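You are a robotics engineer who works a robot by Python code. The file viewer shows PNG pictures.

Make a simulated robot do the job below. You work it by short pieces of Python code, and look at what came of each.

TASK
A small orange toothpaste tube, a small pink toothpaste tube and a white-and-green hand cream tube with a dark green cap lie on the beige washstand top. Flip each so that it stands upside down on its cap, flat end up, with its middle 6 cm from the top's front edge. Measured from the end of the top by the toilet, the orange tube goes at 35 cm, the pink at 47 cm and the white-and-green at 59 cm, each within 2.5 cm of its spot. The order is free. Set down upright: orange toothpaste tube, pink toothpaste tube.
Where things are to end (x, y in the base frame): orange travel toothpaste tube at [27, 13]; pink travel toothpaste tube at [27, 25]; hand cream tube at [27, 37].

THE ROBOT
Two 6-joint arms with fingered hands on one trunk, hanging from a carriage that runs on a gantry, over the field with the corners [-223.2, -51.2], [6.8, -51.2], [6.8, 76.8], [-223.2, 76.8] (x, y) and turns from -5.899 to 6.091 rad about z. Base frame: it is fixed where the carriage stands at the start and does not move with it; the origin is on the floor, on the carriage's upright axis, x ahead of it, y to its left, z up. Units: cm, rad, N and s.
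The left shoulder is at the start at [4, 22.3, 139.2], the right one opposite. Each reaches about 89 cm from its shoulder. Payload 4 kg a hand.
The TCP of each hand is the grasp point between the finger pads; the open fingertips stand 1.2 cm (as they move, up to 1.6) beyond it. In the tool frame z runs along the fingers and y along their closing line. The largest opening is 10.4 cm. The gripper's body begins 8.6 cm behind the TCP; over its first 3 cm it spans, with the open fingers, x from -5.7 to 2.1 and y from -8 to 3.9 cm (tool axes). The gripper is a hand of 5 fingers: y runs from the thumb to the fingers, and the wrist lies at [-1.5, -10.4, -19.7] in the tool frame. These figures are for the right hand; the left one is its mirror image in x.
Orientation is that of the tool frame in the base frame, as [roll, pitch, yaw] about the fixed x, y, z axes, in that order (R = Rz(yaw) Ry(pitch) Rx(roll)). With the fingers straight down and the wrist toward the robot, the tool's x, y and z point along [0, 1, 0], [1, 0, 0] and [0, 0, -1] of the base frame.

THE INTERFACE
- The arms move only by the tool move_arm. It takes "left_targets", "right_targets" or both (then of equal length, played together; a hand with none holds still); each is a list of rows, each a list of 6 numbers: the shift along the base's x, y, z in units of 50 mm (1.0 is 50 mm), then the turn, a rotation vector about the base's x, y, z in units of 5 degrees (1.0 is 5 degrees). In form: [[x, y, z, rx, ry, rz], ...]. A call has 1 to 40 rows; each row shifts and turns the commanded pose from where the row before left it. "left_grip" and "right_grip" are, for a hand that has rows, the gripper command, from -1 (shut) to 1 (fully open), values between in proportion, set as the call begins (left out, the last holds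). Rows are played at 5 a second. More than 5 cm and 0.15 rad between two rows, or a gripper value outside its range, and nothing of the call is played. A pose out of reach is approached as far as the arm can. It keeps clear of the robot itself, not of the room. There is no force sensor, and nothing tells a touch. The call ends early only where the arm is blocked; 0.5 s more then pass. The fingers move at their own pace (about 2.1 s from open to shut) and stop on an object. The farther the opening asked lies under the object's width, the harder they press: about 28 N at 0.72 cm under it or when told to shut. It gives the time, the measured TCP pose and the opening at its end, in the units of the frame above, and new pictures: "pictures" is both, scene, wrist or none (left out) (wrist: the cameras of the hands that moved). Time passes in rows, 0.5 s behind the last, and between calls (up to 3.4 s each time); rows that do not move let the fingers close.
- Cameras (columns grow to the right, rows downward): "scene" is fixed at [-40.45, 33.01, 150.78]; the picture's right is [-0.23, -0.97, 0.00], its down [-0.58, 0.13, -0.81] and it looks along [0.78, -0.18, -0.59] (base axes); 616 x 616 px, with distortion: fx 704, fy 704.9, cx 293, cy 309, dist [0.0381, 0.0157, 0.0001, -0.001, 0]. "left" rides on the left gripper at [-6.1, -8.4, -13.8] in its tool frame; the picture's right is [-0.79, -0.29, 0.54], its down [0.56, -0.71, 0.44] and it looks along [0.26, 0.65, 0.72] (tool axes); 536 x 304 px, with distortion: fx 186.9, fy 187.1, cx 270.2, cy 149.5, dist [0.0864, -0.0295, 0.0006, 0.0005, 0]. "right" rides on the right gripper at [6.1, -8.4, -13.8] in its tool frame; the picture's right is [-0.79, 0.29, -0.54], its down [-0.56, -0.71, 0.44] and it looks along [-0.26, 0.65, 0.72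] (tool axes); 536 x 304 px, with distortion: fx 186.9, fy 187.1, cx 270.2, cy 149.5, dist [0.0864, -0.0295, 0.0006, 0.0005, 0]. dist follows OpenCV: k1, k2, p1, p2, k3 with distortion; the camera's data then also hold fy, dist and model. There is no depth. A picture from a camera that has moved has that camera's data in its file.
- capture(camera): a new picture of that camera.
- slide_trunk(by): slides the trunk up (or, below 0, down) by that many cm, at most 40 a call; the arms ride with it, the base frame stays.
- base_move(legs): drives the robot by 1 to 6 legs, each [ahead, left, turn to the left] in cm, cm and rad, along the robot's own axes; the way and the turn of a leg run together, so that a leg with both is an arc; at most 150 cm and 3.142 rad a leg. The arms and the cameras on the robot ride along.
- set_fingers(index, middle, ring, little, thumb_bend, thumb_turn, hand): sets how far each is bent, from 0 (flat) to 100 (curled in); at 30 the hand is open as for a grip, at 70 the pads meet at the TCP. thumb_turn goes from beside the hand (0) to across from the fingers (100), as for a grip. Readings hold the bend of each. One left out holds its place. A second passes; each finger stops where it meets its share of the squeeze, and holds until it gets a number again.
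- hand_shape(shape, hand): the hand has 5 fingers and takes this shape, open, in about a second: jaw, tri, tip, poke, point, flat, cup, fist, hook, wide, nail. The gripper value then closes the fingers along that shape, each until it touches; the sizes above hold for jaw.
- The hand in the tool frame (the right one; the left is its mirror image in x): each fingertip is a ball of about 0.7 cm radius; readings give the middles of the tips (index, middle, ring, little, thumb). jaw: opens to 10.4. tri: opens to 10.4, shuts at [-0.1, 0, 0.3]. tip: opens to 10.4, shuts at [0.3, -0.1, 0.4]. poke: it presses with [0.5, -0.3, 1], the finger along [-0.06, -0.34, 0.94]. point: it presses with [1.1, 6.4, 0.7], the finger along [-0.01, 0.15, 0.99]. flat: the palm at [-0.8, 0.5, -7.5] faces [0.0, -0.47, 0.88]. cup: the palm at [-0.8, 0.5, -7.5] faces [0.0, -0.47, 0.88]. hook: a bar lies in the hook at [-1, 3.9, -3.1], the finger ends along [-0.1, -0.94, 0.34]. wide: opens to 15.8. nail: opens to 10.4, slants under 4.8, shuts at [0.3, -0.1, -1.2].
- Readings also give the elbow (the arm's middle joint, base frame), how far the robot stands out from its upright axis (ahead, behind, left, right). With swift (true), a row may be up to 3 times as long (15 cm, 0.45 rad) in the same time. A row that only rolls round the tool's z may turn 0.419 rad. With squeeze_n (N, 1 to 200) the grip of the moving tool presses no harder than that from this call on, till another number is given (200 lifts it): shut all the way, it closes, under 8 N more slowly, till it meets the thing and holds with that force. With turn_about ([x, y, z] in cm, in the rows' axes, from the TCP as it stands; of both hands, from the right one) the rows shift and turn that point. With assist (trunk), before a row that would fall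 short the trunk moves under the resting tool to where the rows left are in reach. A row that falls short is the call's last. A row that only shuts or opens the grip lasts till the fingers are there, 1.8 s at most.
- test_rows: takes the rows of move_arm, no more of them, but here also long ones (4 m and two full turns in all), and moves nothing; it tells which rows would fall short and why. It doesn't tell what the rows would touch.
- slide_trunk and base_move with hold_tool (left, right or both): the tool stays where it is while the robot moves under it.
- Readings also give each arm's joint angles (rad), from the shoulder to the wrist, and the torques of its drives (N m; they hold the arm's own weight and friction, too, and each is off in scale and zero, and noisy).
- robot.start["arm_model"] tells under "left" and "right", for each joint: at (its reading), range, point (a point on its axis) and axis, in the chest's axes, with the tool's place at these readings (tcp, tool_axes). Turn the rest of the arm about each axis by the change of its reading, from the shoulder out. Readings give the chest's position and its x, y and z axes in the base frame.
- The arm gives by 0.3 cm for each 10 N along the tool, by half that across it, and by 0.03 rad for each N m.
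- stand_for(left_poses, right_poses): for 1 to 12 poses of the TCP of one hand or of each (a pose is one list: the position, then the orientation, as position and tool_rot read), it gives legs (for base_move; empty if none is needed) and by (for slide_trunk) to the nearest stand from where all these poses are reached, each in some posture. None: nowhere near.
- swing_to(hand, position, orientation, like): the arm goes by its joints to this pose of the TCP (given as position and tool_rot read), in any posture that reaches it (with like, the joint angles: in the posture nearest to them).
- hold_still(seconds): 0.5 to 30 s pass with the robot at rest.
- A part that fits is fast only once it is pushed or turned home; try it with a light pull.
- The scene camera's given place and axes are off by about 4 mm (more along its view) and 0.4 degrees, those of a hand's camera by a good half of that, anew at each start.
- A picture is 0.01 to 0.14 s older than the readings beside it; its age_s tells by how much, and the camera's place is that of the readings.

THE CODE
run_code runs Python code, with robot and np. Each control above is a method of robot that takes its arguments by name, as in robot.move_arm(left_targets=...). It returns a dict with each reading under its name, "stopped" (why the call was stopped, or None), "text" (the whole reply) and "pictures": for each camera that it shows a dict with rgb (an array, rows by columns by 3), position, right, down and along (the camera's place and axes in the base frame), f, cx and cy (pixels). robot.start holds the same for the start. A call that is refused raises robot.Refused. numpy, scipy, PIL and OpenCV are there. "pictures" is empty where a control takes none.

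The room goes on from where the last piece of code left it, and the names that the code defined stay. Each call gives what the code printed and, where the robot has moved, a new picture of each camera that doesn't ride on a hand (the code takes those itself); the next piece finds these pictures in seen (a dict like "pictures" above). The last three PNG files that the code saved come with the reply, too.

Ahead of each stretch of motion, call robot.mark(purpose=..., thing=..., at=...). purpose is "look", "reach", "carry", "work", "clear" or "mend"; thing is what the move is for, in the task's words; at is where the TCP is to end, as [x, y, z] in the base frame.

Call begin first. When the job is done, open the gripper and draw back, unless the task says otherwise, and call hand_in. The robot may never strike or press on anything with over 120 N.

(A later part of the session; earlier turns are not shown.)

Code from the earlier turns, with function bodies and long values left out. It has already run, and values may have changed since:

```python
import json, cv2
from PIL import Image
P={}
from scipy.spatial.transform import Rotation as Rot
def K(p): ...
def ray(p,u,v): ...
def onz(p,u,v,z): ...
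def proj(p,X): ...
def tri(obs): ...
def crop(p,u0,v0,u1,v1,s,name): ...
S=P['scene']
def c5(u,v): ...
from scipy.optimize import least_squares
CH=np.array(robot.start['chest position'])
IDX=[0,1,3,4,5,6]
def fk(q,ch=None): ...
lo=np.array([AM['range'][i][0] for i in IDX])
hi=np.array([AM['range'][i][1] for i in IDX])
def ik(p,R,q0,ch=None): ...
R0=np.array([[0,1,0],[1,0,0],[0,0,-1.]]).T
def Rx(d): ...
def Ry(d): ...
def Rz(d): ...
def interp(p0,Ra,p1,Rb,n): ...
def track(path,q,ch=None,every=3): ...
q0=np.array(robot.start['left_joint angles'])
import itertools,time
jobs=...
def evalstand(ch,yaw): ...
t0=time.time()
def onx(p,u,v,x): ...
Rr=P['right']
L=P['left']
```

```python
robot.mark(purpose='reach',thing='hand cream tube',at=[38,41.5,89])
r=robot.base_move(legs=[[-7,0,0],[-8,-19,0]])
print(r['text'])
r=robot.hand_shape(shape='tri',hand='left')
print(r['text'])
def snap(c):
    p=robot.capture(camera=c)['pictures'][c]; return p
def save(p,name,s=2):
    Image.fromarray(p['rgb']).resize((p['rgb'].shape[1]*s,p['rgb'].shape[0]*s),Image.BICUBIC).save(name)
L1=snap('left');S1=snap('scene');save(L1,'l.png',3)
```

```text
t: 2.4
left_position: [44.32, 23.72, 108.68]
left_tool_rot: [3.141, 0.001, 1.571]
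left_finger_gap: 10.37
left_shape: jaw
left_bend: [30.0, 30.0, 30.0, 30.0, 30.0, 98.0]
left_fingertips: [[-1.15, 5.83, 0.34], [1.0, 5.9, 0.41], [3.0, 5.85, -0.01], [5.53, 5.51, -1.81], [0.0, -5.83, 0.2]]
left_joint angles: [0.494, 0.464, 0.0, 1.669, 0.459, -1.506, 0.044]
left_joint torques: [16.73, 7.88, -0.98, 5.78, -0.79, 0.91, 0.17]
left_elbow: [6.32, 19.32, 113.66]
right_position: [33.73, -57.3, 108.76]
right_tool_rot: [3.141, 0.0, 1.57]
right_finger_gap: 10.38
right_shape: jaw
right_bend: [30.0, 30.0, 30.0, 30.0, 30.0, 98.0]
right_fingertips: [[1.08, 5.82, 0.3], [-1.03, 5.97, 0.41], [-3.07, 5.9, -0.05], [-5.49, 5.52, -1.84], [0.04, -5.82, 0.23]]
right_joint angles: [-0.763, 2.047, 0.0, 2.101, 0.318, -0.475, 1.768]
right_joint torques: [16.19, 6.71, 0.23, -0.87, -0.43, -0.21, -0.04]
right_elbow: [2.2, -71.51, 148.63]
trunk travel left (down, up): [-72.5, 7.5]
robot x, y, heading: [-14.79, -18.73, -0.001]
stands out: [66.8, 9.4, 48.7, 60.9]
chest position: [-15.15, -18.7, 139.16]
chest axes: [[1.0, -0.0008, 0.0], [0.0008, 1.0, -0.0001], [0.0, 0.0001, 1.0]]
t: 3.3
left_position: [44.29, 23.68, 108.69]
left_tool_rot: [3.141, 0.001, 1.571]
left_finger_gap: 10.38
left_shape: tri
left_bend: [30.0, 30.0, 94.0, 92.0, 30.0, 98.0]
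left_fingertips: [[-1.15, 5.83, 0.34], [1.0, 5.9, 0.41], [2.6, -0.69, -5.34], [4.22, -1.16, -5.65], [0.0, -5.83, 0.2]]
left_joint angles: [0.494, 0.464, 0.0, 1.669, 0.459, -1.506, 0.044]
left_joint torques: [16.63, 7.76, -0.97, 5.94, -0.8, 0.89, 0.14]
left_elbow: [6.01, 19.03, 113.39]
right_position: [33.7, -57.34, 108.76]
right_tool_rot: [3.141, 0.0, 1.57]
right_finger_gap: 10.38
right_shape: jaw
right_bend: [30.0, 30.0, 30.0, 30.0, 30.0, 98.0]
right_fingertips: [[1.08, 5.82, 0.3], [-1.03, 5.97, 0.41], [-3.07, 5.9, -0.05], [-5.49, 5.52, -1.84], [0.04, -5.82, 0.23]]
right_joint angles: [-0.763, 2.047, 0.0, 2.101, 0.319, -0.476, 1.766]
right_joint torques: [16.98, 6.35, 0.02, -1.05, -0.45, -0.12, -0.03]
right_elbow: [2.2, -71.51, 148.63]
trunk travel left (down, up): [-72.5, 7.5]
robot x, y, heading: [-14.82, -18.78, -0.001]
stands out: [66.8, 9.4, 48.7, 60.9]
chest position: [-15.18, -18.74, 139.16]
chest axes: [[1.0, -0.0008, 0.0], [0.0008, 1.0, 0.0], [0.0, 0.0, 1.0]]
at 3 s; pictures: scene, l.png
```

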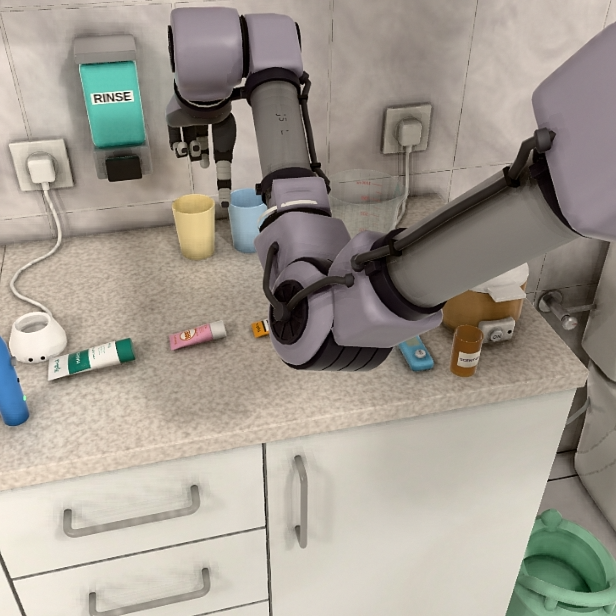

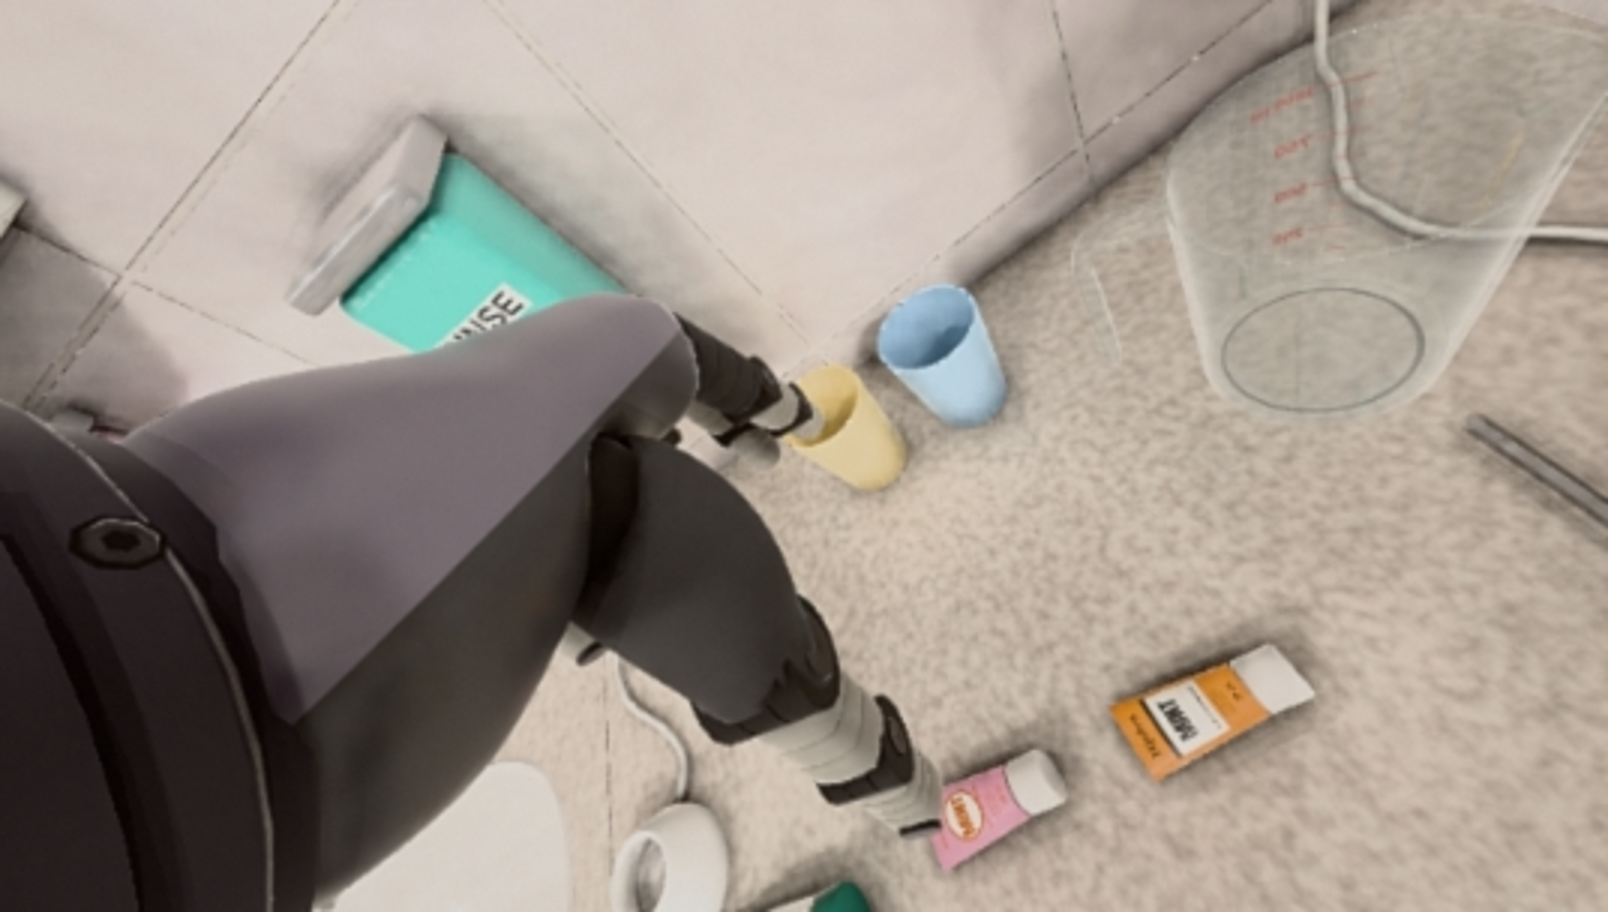

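```python
crop(L1,300,200,450,304,10,'a.png')
crop(S,160,295,320,360,10,'b.png')
crop(S,40,325,145,390,14,'c.png')
```

```text
at 3 s; pictures: a.png, b.png, c.png
```

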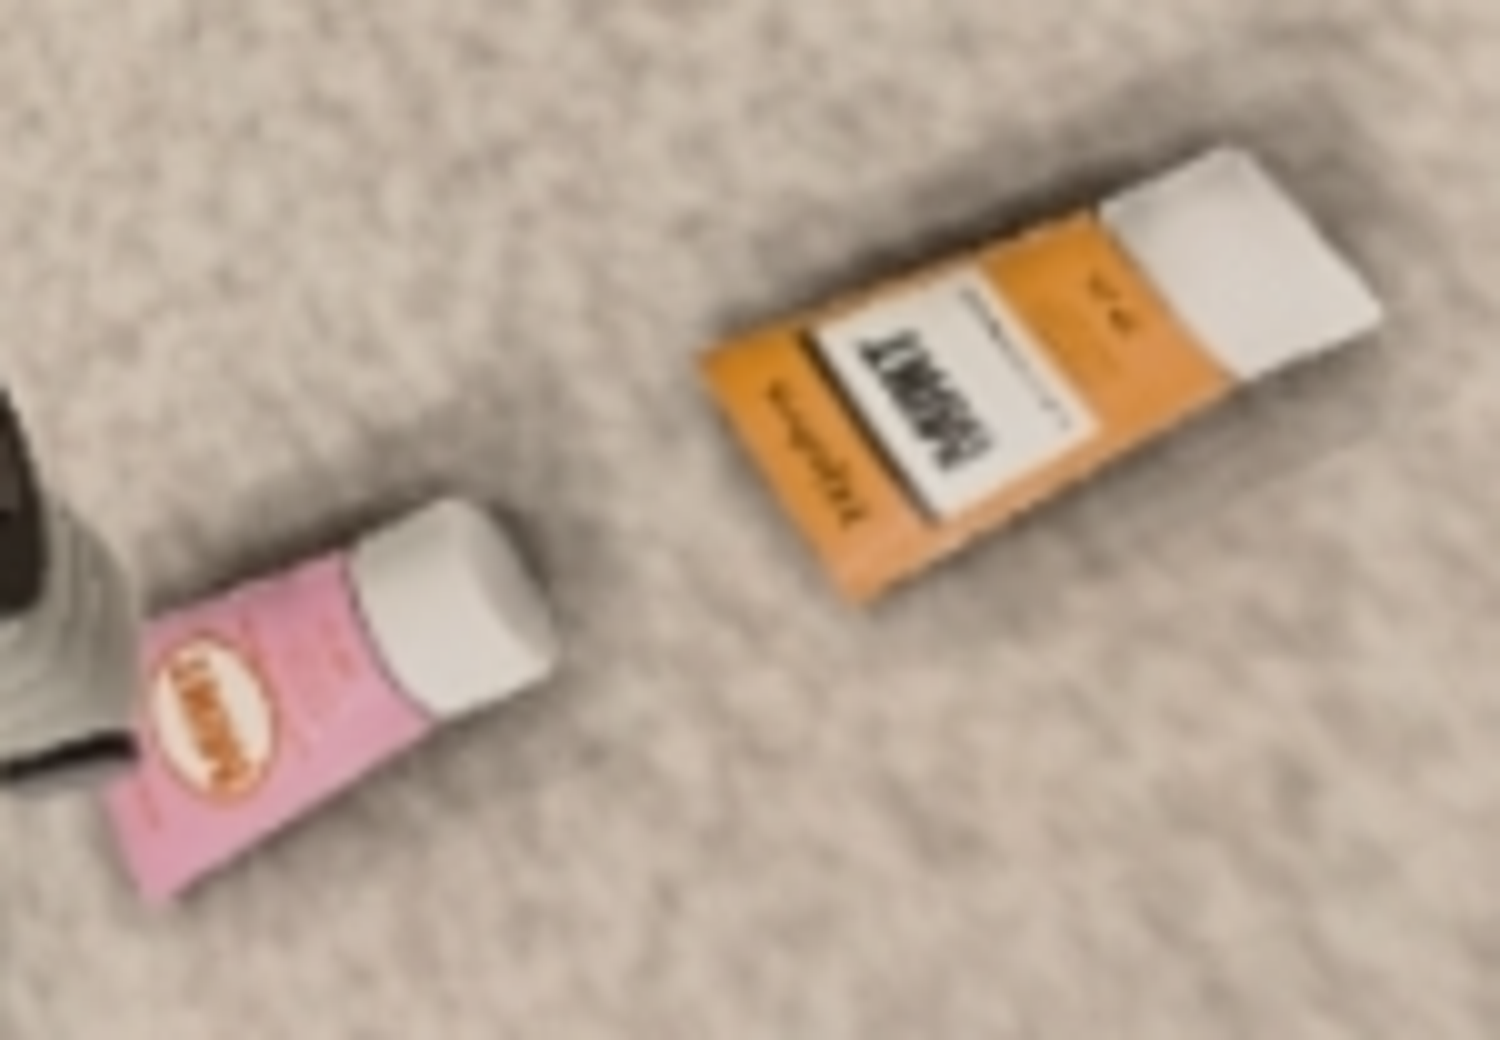

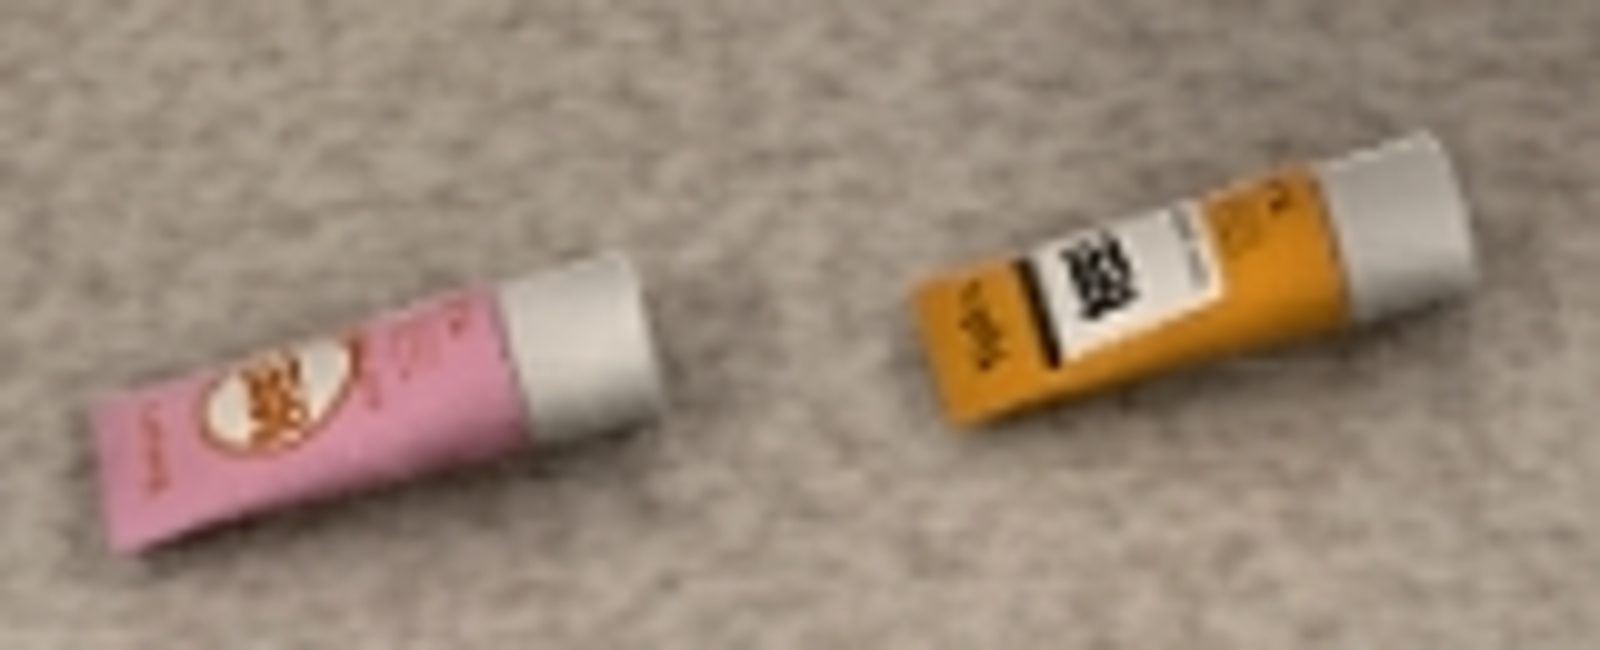

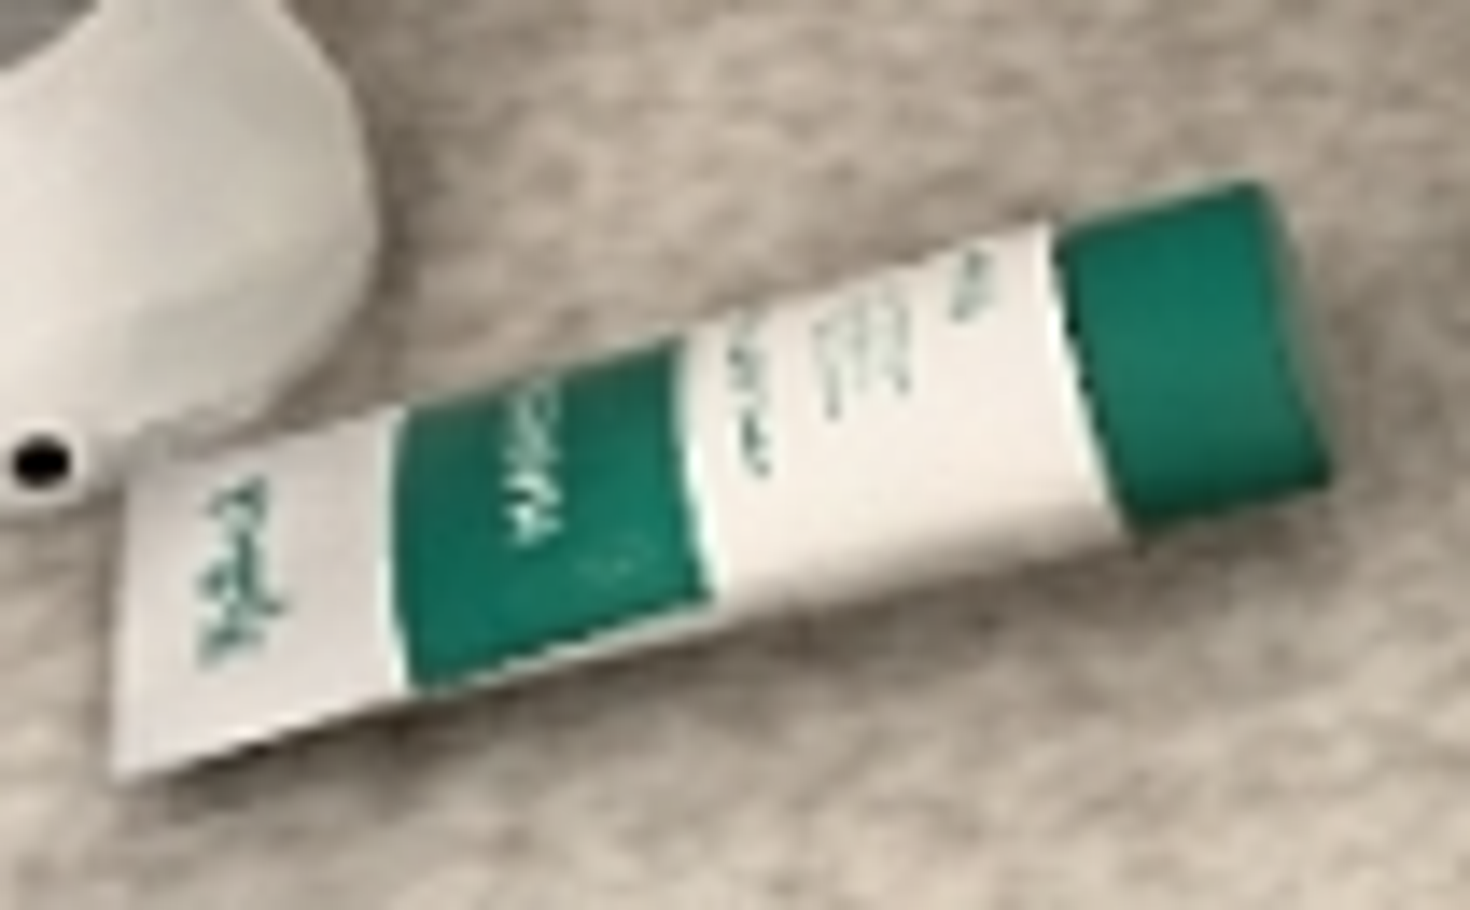

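```python
def cp(u0,v0,s,pts): return np.array([(u0+(u+.5)/s-.5,v0+(v+.5)/s-.5) for u,v in pts])
print(tri([(S,*cp(160,295,10,[(912,285)])[0]),(L1,*cp(300,200,10,[(695,353)])[0])]))
print(tri([(S,*cp(160,295,10,[(955,432)])[0]),(L1,*cp(300,200,10,[(855,610)])[0])]))
print(tri([(S,*cp(160,295,10,[(115,557)])[0]),(L1,*cp(300,200,10,[(150,910)])[0])]))
print(tri([(S,*cp(160,295,10,[(1060,358)])[0]),(L1,*cp(300,200,10,[(942,518)])[0])]))
print(tri([(S,*cp(160,295,10,[(1222,297)])[0]),(L1,*cp(300,200,10,[(1102,430)])[0])]))
ang=np.linspace(0,2*np.pi,48,endpoint=False)
# tube: c = centre of cap's end face; a = axis from cap to tail; w = crimp direction; dims=(L,capL,rc,rb,hw)
def tube_parts(c,a,w,d):
    Lt,cl,rc,rb,hw=d;n=np.cross(a,w)
    circ=np.outer(np.cos(ang),w)+np.outer(np.sin(ang),n)
    return dict(end=c+rc*circ,capb=c+cl*a+rc*circ,sh=c+cl*a+rb*circ,tail=np.array([c+Lt*a+s*hw*w+t*0.06*n for s in(-1,1) for t in(-1,1)]))
def sd(P2,pts):
    h=cv2.convexHull((P2*100).astype(np.float32));return np.array([cv2.pointPolygonTest(h,(float(u*100),float(v*100)),True)/100 for u,v in pts])
def lying(x):
    R=Rz(x[3])@Rx(-x[4])@Ry(x[5]);return np.array(x[:3]),R[:,1],R[:,0]
def resid(c,a,w,d,obs):
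    T=tube_parts(c,a,w,d);out=[]
    for p,kind,pts in obs:
        if kind=='cap': out+=list(sd(proj(p,np.r_[T['end'],T['capb']]),pts))
        elif kind=='body': out+=list(sd(proj(p,np.r_[T['sh'],T['tail']]),pts))
        elif kind in('sh','end'): out+=list(sd(proj(p,T[kind]),pts))
        elif kind=='t+': out+=list(proj(p,c+d[0]*a+d[4]*w)[0]-pts[0])
        elif kind=='t-': out+=list(proj(p,c+d[0]*a-d[4]*w)[0]-pts[0])
    return np.array(out)
def draw(p,c,a,w,d,u0,v0,u1,v1,s,name):
    im=np.array(Image.fromarray(p['rgb']).crop((u0,v0,u1,v1)).resize(((u1-u0)*s,(v1-v0)*s),Image.BICUBIC))
    T=tube_parts(c,a,w,d)
    for X in [np.r_[T['end'],T['capb']],np.r_[T['sh'],T['tail']],T['end'],T['sh']]:
        q=((proj(p,X)-[u0,v0]+.5)*s-.5).astype(np.int32);cv2.polylines(im,[cv2.convexHull(q)],True,(0,0,255),1)
    Image.fromarray(im).save(name)
def fit(obs,x0,d0):
    def f(x): return np.r_[resid(*lying(x),x[6:],obs),(x[6:]-d0)*0.1,x[5]*.01]
    s=least_squares(f,np.r_[x0,d0],diff_step=None,jac=lambda x:np.array([(f(x+e)-f(x-e))/(2*e.sum()) for e in np.diag([.02]*3+[.2]*3+[.02]*5)]).T)
    c,a,w=lying(s.x);T=tube_parts(c,a,w,s.x[6:])
    print('pose',s.x[:6].round(2),'dims',s.x[6:].round(2),'rms',np.sqrt(np.mean(s.fun**2)).round(2),'low sh/tail/end',T['sh'][:,2].min().round(2),T['tail'][:,2].round(2),T['end'][:,2].min().round(2));return s.x
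sS=lambda pts:cp(160,295,10,pts); sL=lambda pts:cp(300,200,10,pts)
obsO=[(S,'t+',sS([(912,285)])),(S,'t-',sS([(955,432)])),(S,'cap',sS([(1340,160),(1420,133),(1455,190),(1475,260),(1460,296),(1370,320)])),(S,'body',sS([(1100,230),(1290,168),(1330,330),(1150,380)])),(S,'sh',sS([(1322,195),(1340,250),(1352,300)])),
 (L1,'t+',sL([(695,353)])),(L1,'t-',sL([(855,610)])),(L1,'cap',sL([(1120,195),(1215,150),(1300,215),(1350,270),(1370,322),(1260,373)])),(L1,'body',sL([(900,278),(1070,213),(1210,398),(1030,505)])),(L1,'sh',sL([(1115,245),(1160,305),(1210,360)]))]
xo=fit(obsO,[40.5,12.3,88.5,0,8,0],np.array([8.2,2,1.35,1.4,1.9]))
obsP=[(S,'t+',sS([(88,402)])),(S,'t-',sS([(115,557)])),(S,'cap',sS([(520,278),(610,252),(645,300),(660,380),(640,420),(550,441)])),(S,'body',sS([(300,340),(480,285),(510,452),(300,508)])),(S,'sh',sS([(503,310),(517,365),(527,420)])),
 (L1,'t-',sL([(150,910)])),(L1,'cap',sL([(370,538),(440,502),(480,510),(530,575),(556,640),(530,680),(460,712)])),(L1,'body',sL([(180,612),(330,553),(410,740),(280,825)])),(L1,'sh',sL([(355,590),(380,655),(412,700)]))]
xp=fit(obsP,[40.5,24.5,88.5,0,8,0],np.array([8.2,2,1.35,1.4,1.9]))
draw(L1,*lying(xo),xo[6:],300,200,450,304,8,'a.png');draw(S,*lying(xp),xp[6:],160,295,320,360,10,'b.png')
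```

```text
(array([41.38795177, 20.57477736, 87.58291165]), [0.18, 0.18])
(array([37.95495327, 20.61030339, 87.48988022]), [0.21, 0.21])
(array([38.03068083, 32.41474361, 87.31251298]), [0.02, 0.02])
(array([38.46266403, 18.93336436, 88.14140812]), [0.19, 0.19])
(array([38.61832396, 16.55221472, 88.70063134]), [0.24, 0.24])
pose [39.8  12.91 88.69  0.86  8.36 -1.69] dims [7.78 1.94 1.19 1.21 1.67] rms 1.37 low sh/tail/end 87.2 [87.57 87.45 87.66 87.55] 87.51
pose [39.73 24.67 88.72 -0.31 10.07 -2.43] dims [7.89 1.84 1.16 1.17 1.71] rms 0.4 low sh/tail/end 87.24 [87.33 87.21 87.47 87.35] 87.58
at 3 s; pictures: a.png, b.png
```

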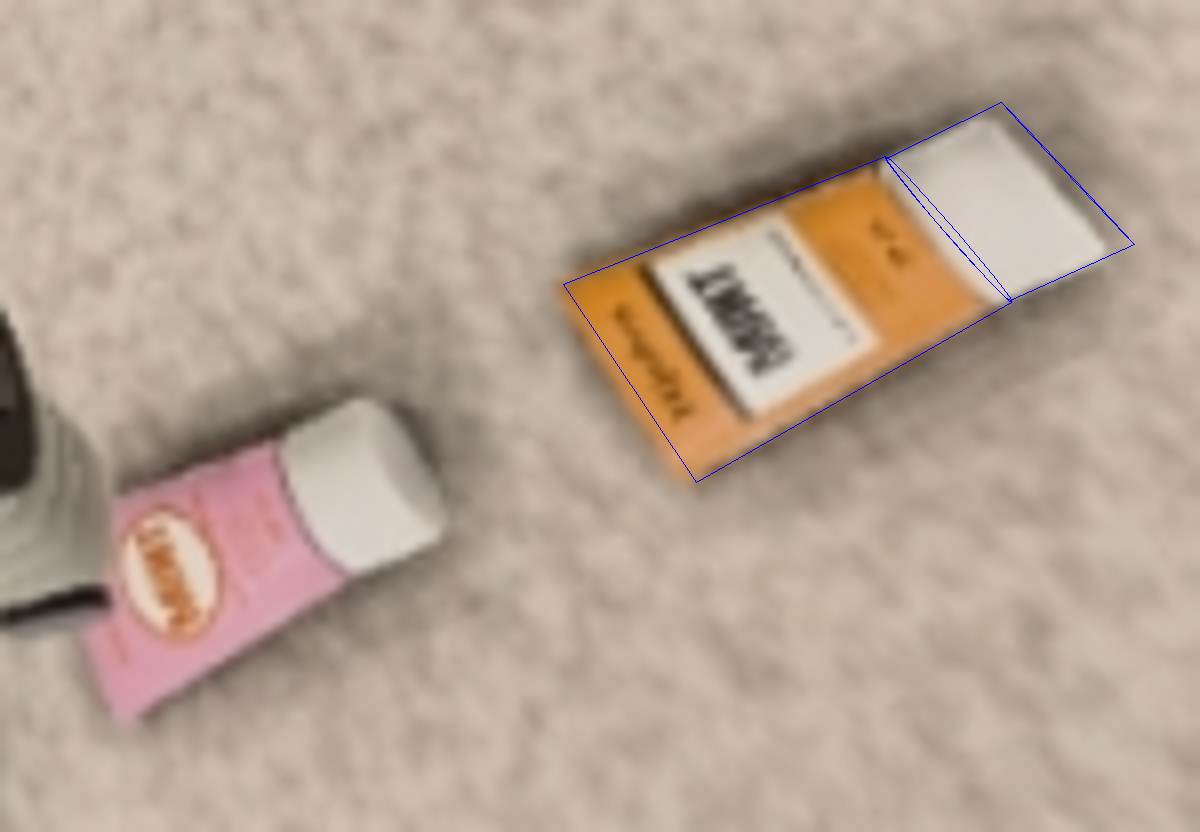

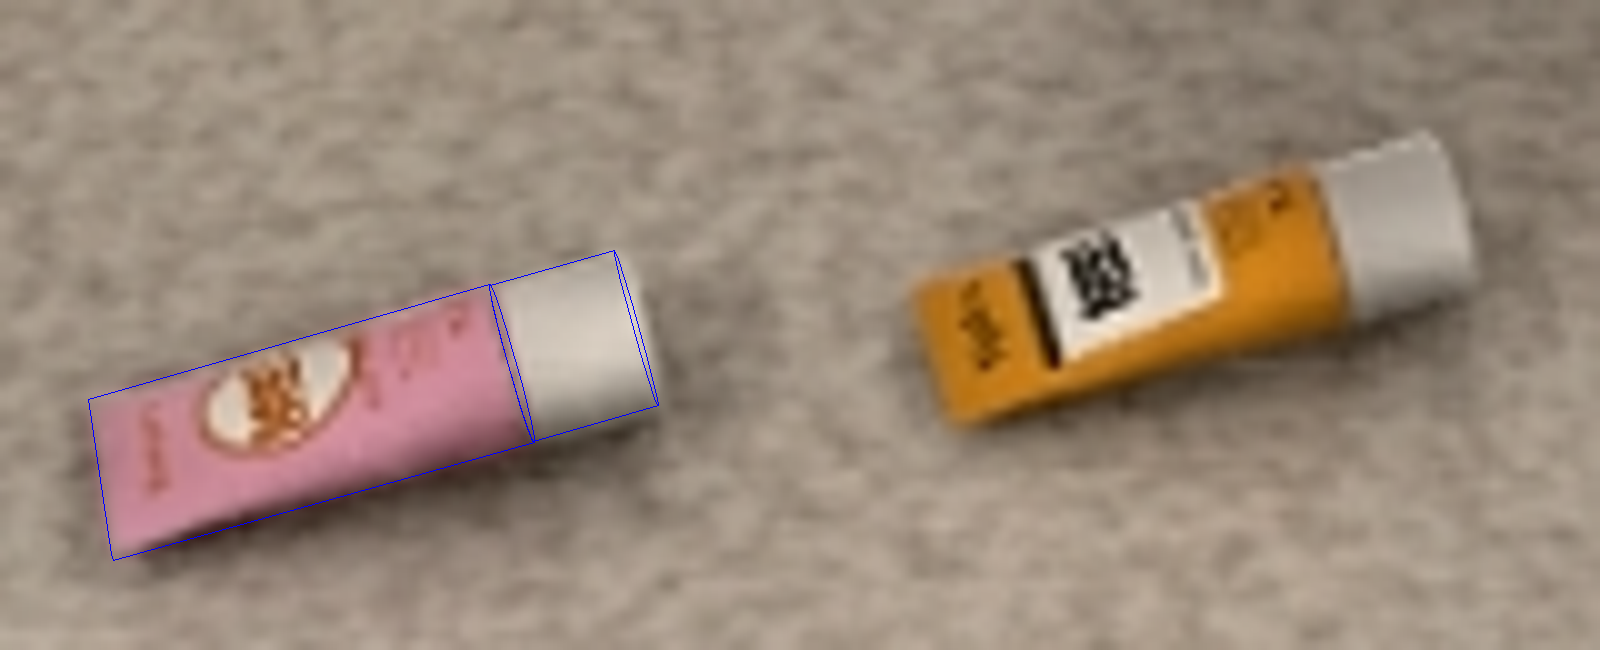

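```python
ST={'r':r}
def pose():
    r=ST['r'];return np.array(r['left_position']),Rot.from_euler('xyz',r['left_tool_rot']).as_matrix()
def rows_of(path,p=None,R=None):
    if p is None:p,R=pose()
    rows=[]
    for p1,R1 in path:
        rows.append(list((np.array(p1)-p)/5)+list(np.degrees(Rot.from_matrix(R1@R.T).as_rotvec())/5));p,R=np.array(p1),R1
    return [[float(v) for v in x] for x in rows]
def ease(t): return t*t*(3-2*t)
def line(p1,R1,n,p=None,R=None):
    if p is None:p,R=pose()
    rv=Rot.from_matrix(R1@R.T).as_rotvec()
    return [(p+(np.array(p1)-p)*ease(k/n),Rot.from_rotvec(rv*ease(k/n)).as_matrix()@R) for k in range(1,n+1)]
def brief(r):
    print('t',r['t'],'stop',r['stopped'],'pos',r['left_position'],'rot',np.degrees(r['left_tool_rot']).round(1),'gap',r['left_finger_gap'],'\n tips',r['left_fingertips'],'bend',r['left_bend'],'\n q',r['left_joint angles'],'tau',r['left_joint torques'],'chest',r['chest position'])
def go(path,**kw):
    r=robot.move_arm(left_targets=rows_of(path),**kw);ST['r']=r;brief(r);return r
def check(path,every=4):
    r=ST['r'];track(path,np.array(r['left_joint angles']),np.array(r['chest position']),every)
    print(robot.test_rows(left_targets=rows_of(path))['text'][:400])
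G=lambda w:w/5.2-1
Rg=Rx(-7)@R0
path=line([38,41.2,95.5],Rg,9)
check(path)
robot.mark(purpose='reach',thing='hand cream tube',at=[38,41.2,95.5])
r=go(path,left_grip=G(6.0))
L2=snap('left');S2=snap('scene');save(L2,'l.png',3)
```

```text
[ 41.7  31.  103.2] q [ 0.37  0.67  1.54  0.71 -1.27 -0.  ] e 0.00 elb [  1.  25. 115.] wr [ 31.  33. 123.]
[38.2 40.6 96. ] q [ 0.36  0.79  1.16  1.03 -1.05 -0.32] e 0.00 elb [  0.  28. 118.] wr [ 28.  44. 115.]
[38.  41.2 95.5] q [ 0.37  0.79  1.13  1.05 -1.04 -0.35] e 0.00 elb [  0.  28. 118.] wr [ 28.  45. 115.]
every row is in reach
left fingertips at the last pose, as now bent (base frame): [[43.8, 40.1, 95.3], [43.9, 42.2, 95.0], [37.3, 44.5, 100.5], [36.9, 46.1, 100.6], [32.1, 41.2, 95.3]]
t 5.8 stop None pos [37.87, 41.27, 95.75] rot [-179.9    6.9   90. ] gap 5.96 
 tips [[-0.92, 3.7, 0.37], [0.98, 3.72, 0.39], [2.53, -0.73, -5.47], [4.16, -1.0, -6.17], [0.01, -3.83, 0.33]] bend [47.0, 47.0, 95.0, 96.0, 48.0, 99.0] 
 q [0.358, 0.801, 0.0, 1.141, 1.058, -1.038, -0.344] tau [13.53, 14.93, -1.08, 5.54, -0.66, 0.77, 0.18] chest [-15.18, -18.74, 139.16]
at 6 s; pictures: scene, l.png
```

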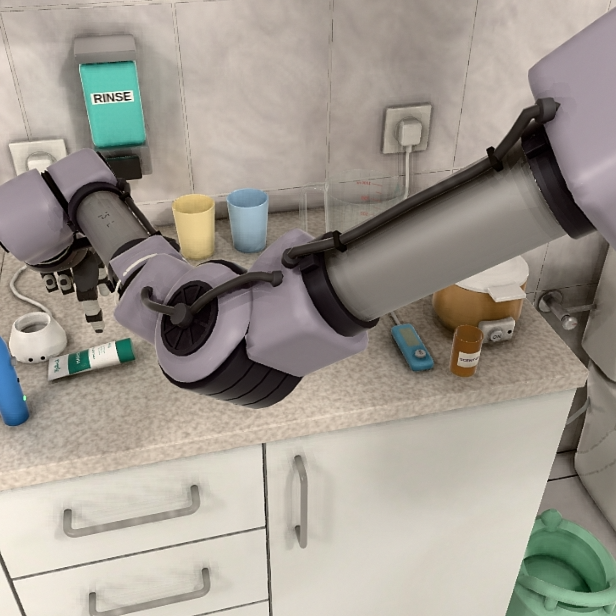

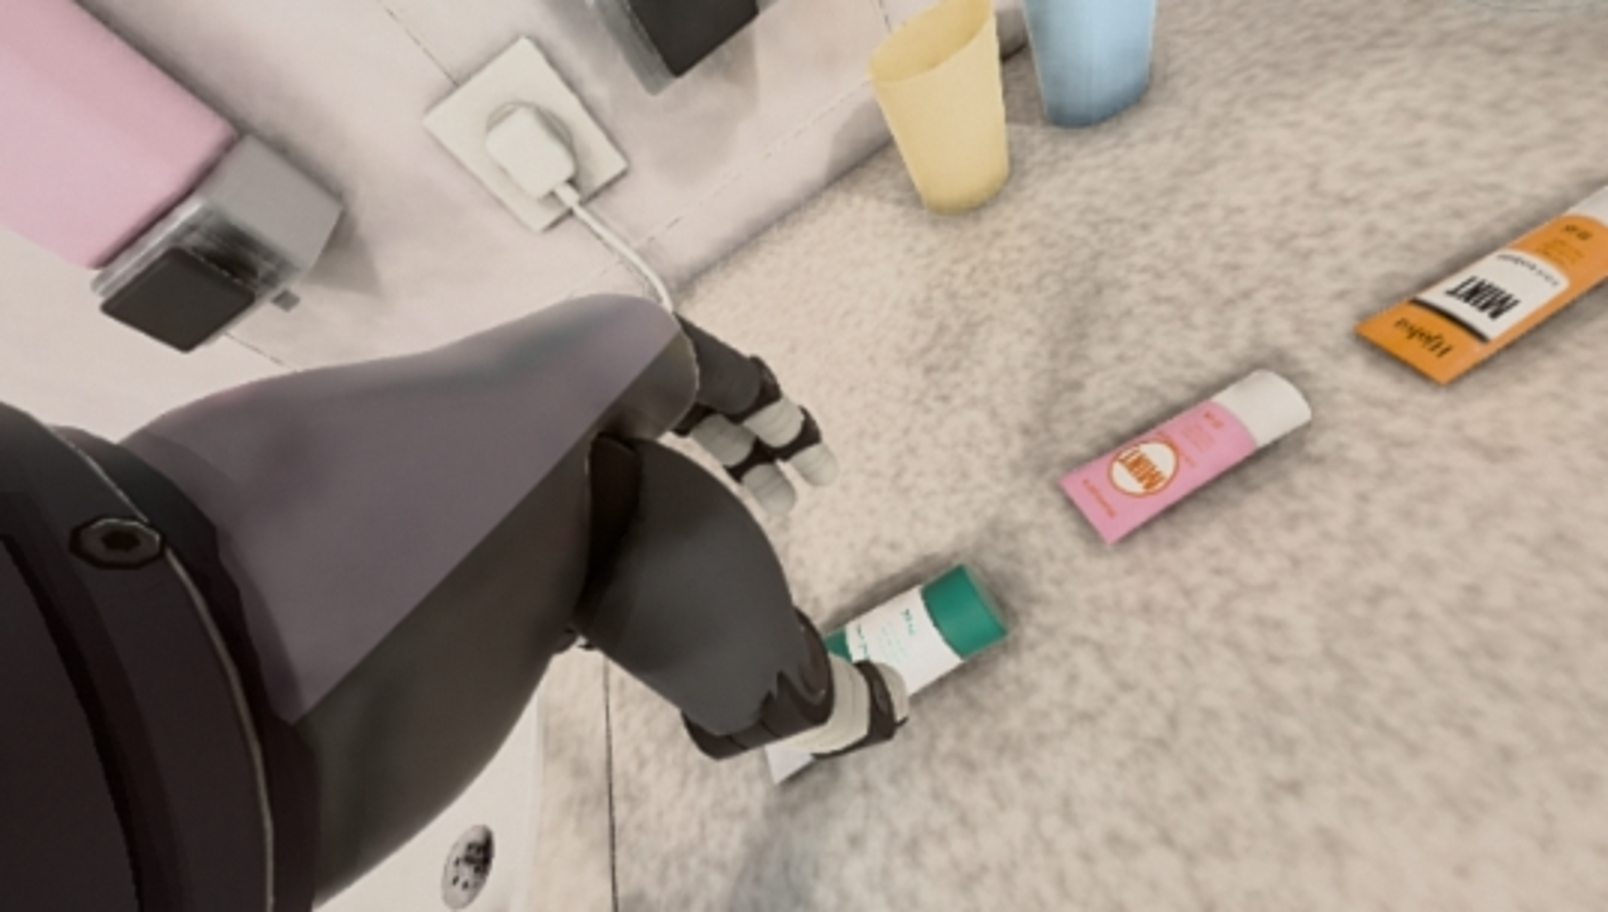

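```python
crop(L2,230,120,360,270,10,'a.png')
crop(L2,345,50,536,190,8,'b.png')
crop(S2,40,290,145,390,12,'c.png')
R2=ST['r']
def tips_base(r):
    p=np.array(r['left_position']);R=Rot.from_euler('xyz',r['left_tool_rot']).as_matrix();return p+np.array(r['left_fingertips'])@R.T
print((proj(L2,tips_base(R2))-[230,120]+.5)*10)
print((proj(S2,tips_base(R2))-[40,290]+.5)*12)
print(L2['position'],L2['along'])
```

```text
[[ 421.85143623  342.86614066]
 [ 278.63915165  442.69959268]
 [-248.418571    733.58549675]
 [-509.33944922  867.82004964]
 [ 614.5249858  1126.66604041]]
[[769.15073218  76.83859455]
 [600.49764958 115.5143242 ]
 [284.31384388 -56.15584687]
 [101.72573662 -61.03019706]
 [690.39062488 493.44098157]]
[ 29.62  37.01 109.97] [ 0.6454  0.1684 -0.7449]
at 6 s; pictures: a.png, b.png, c.png
```

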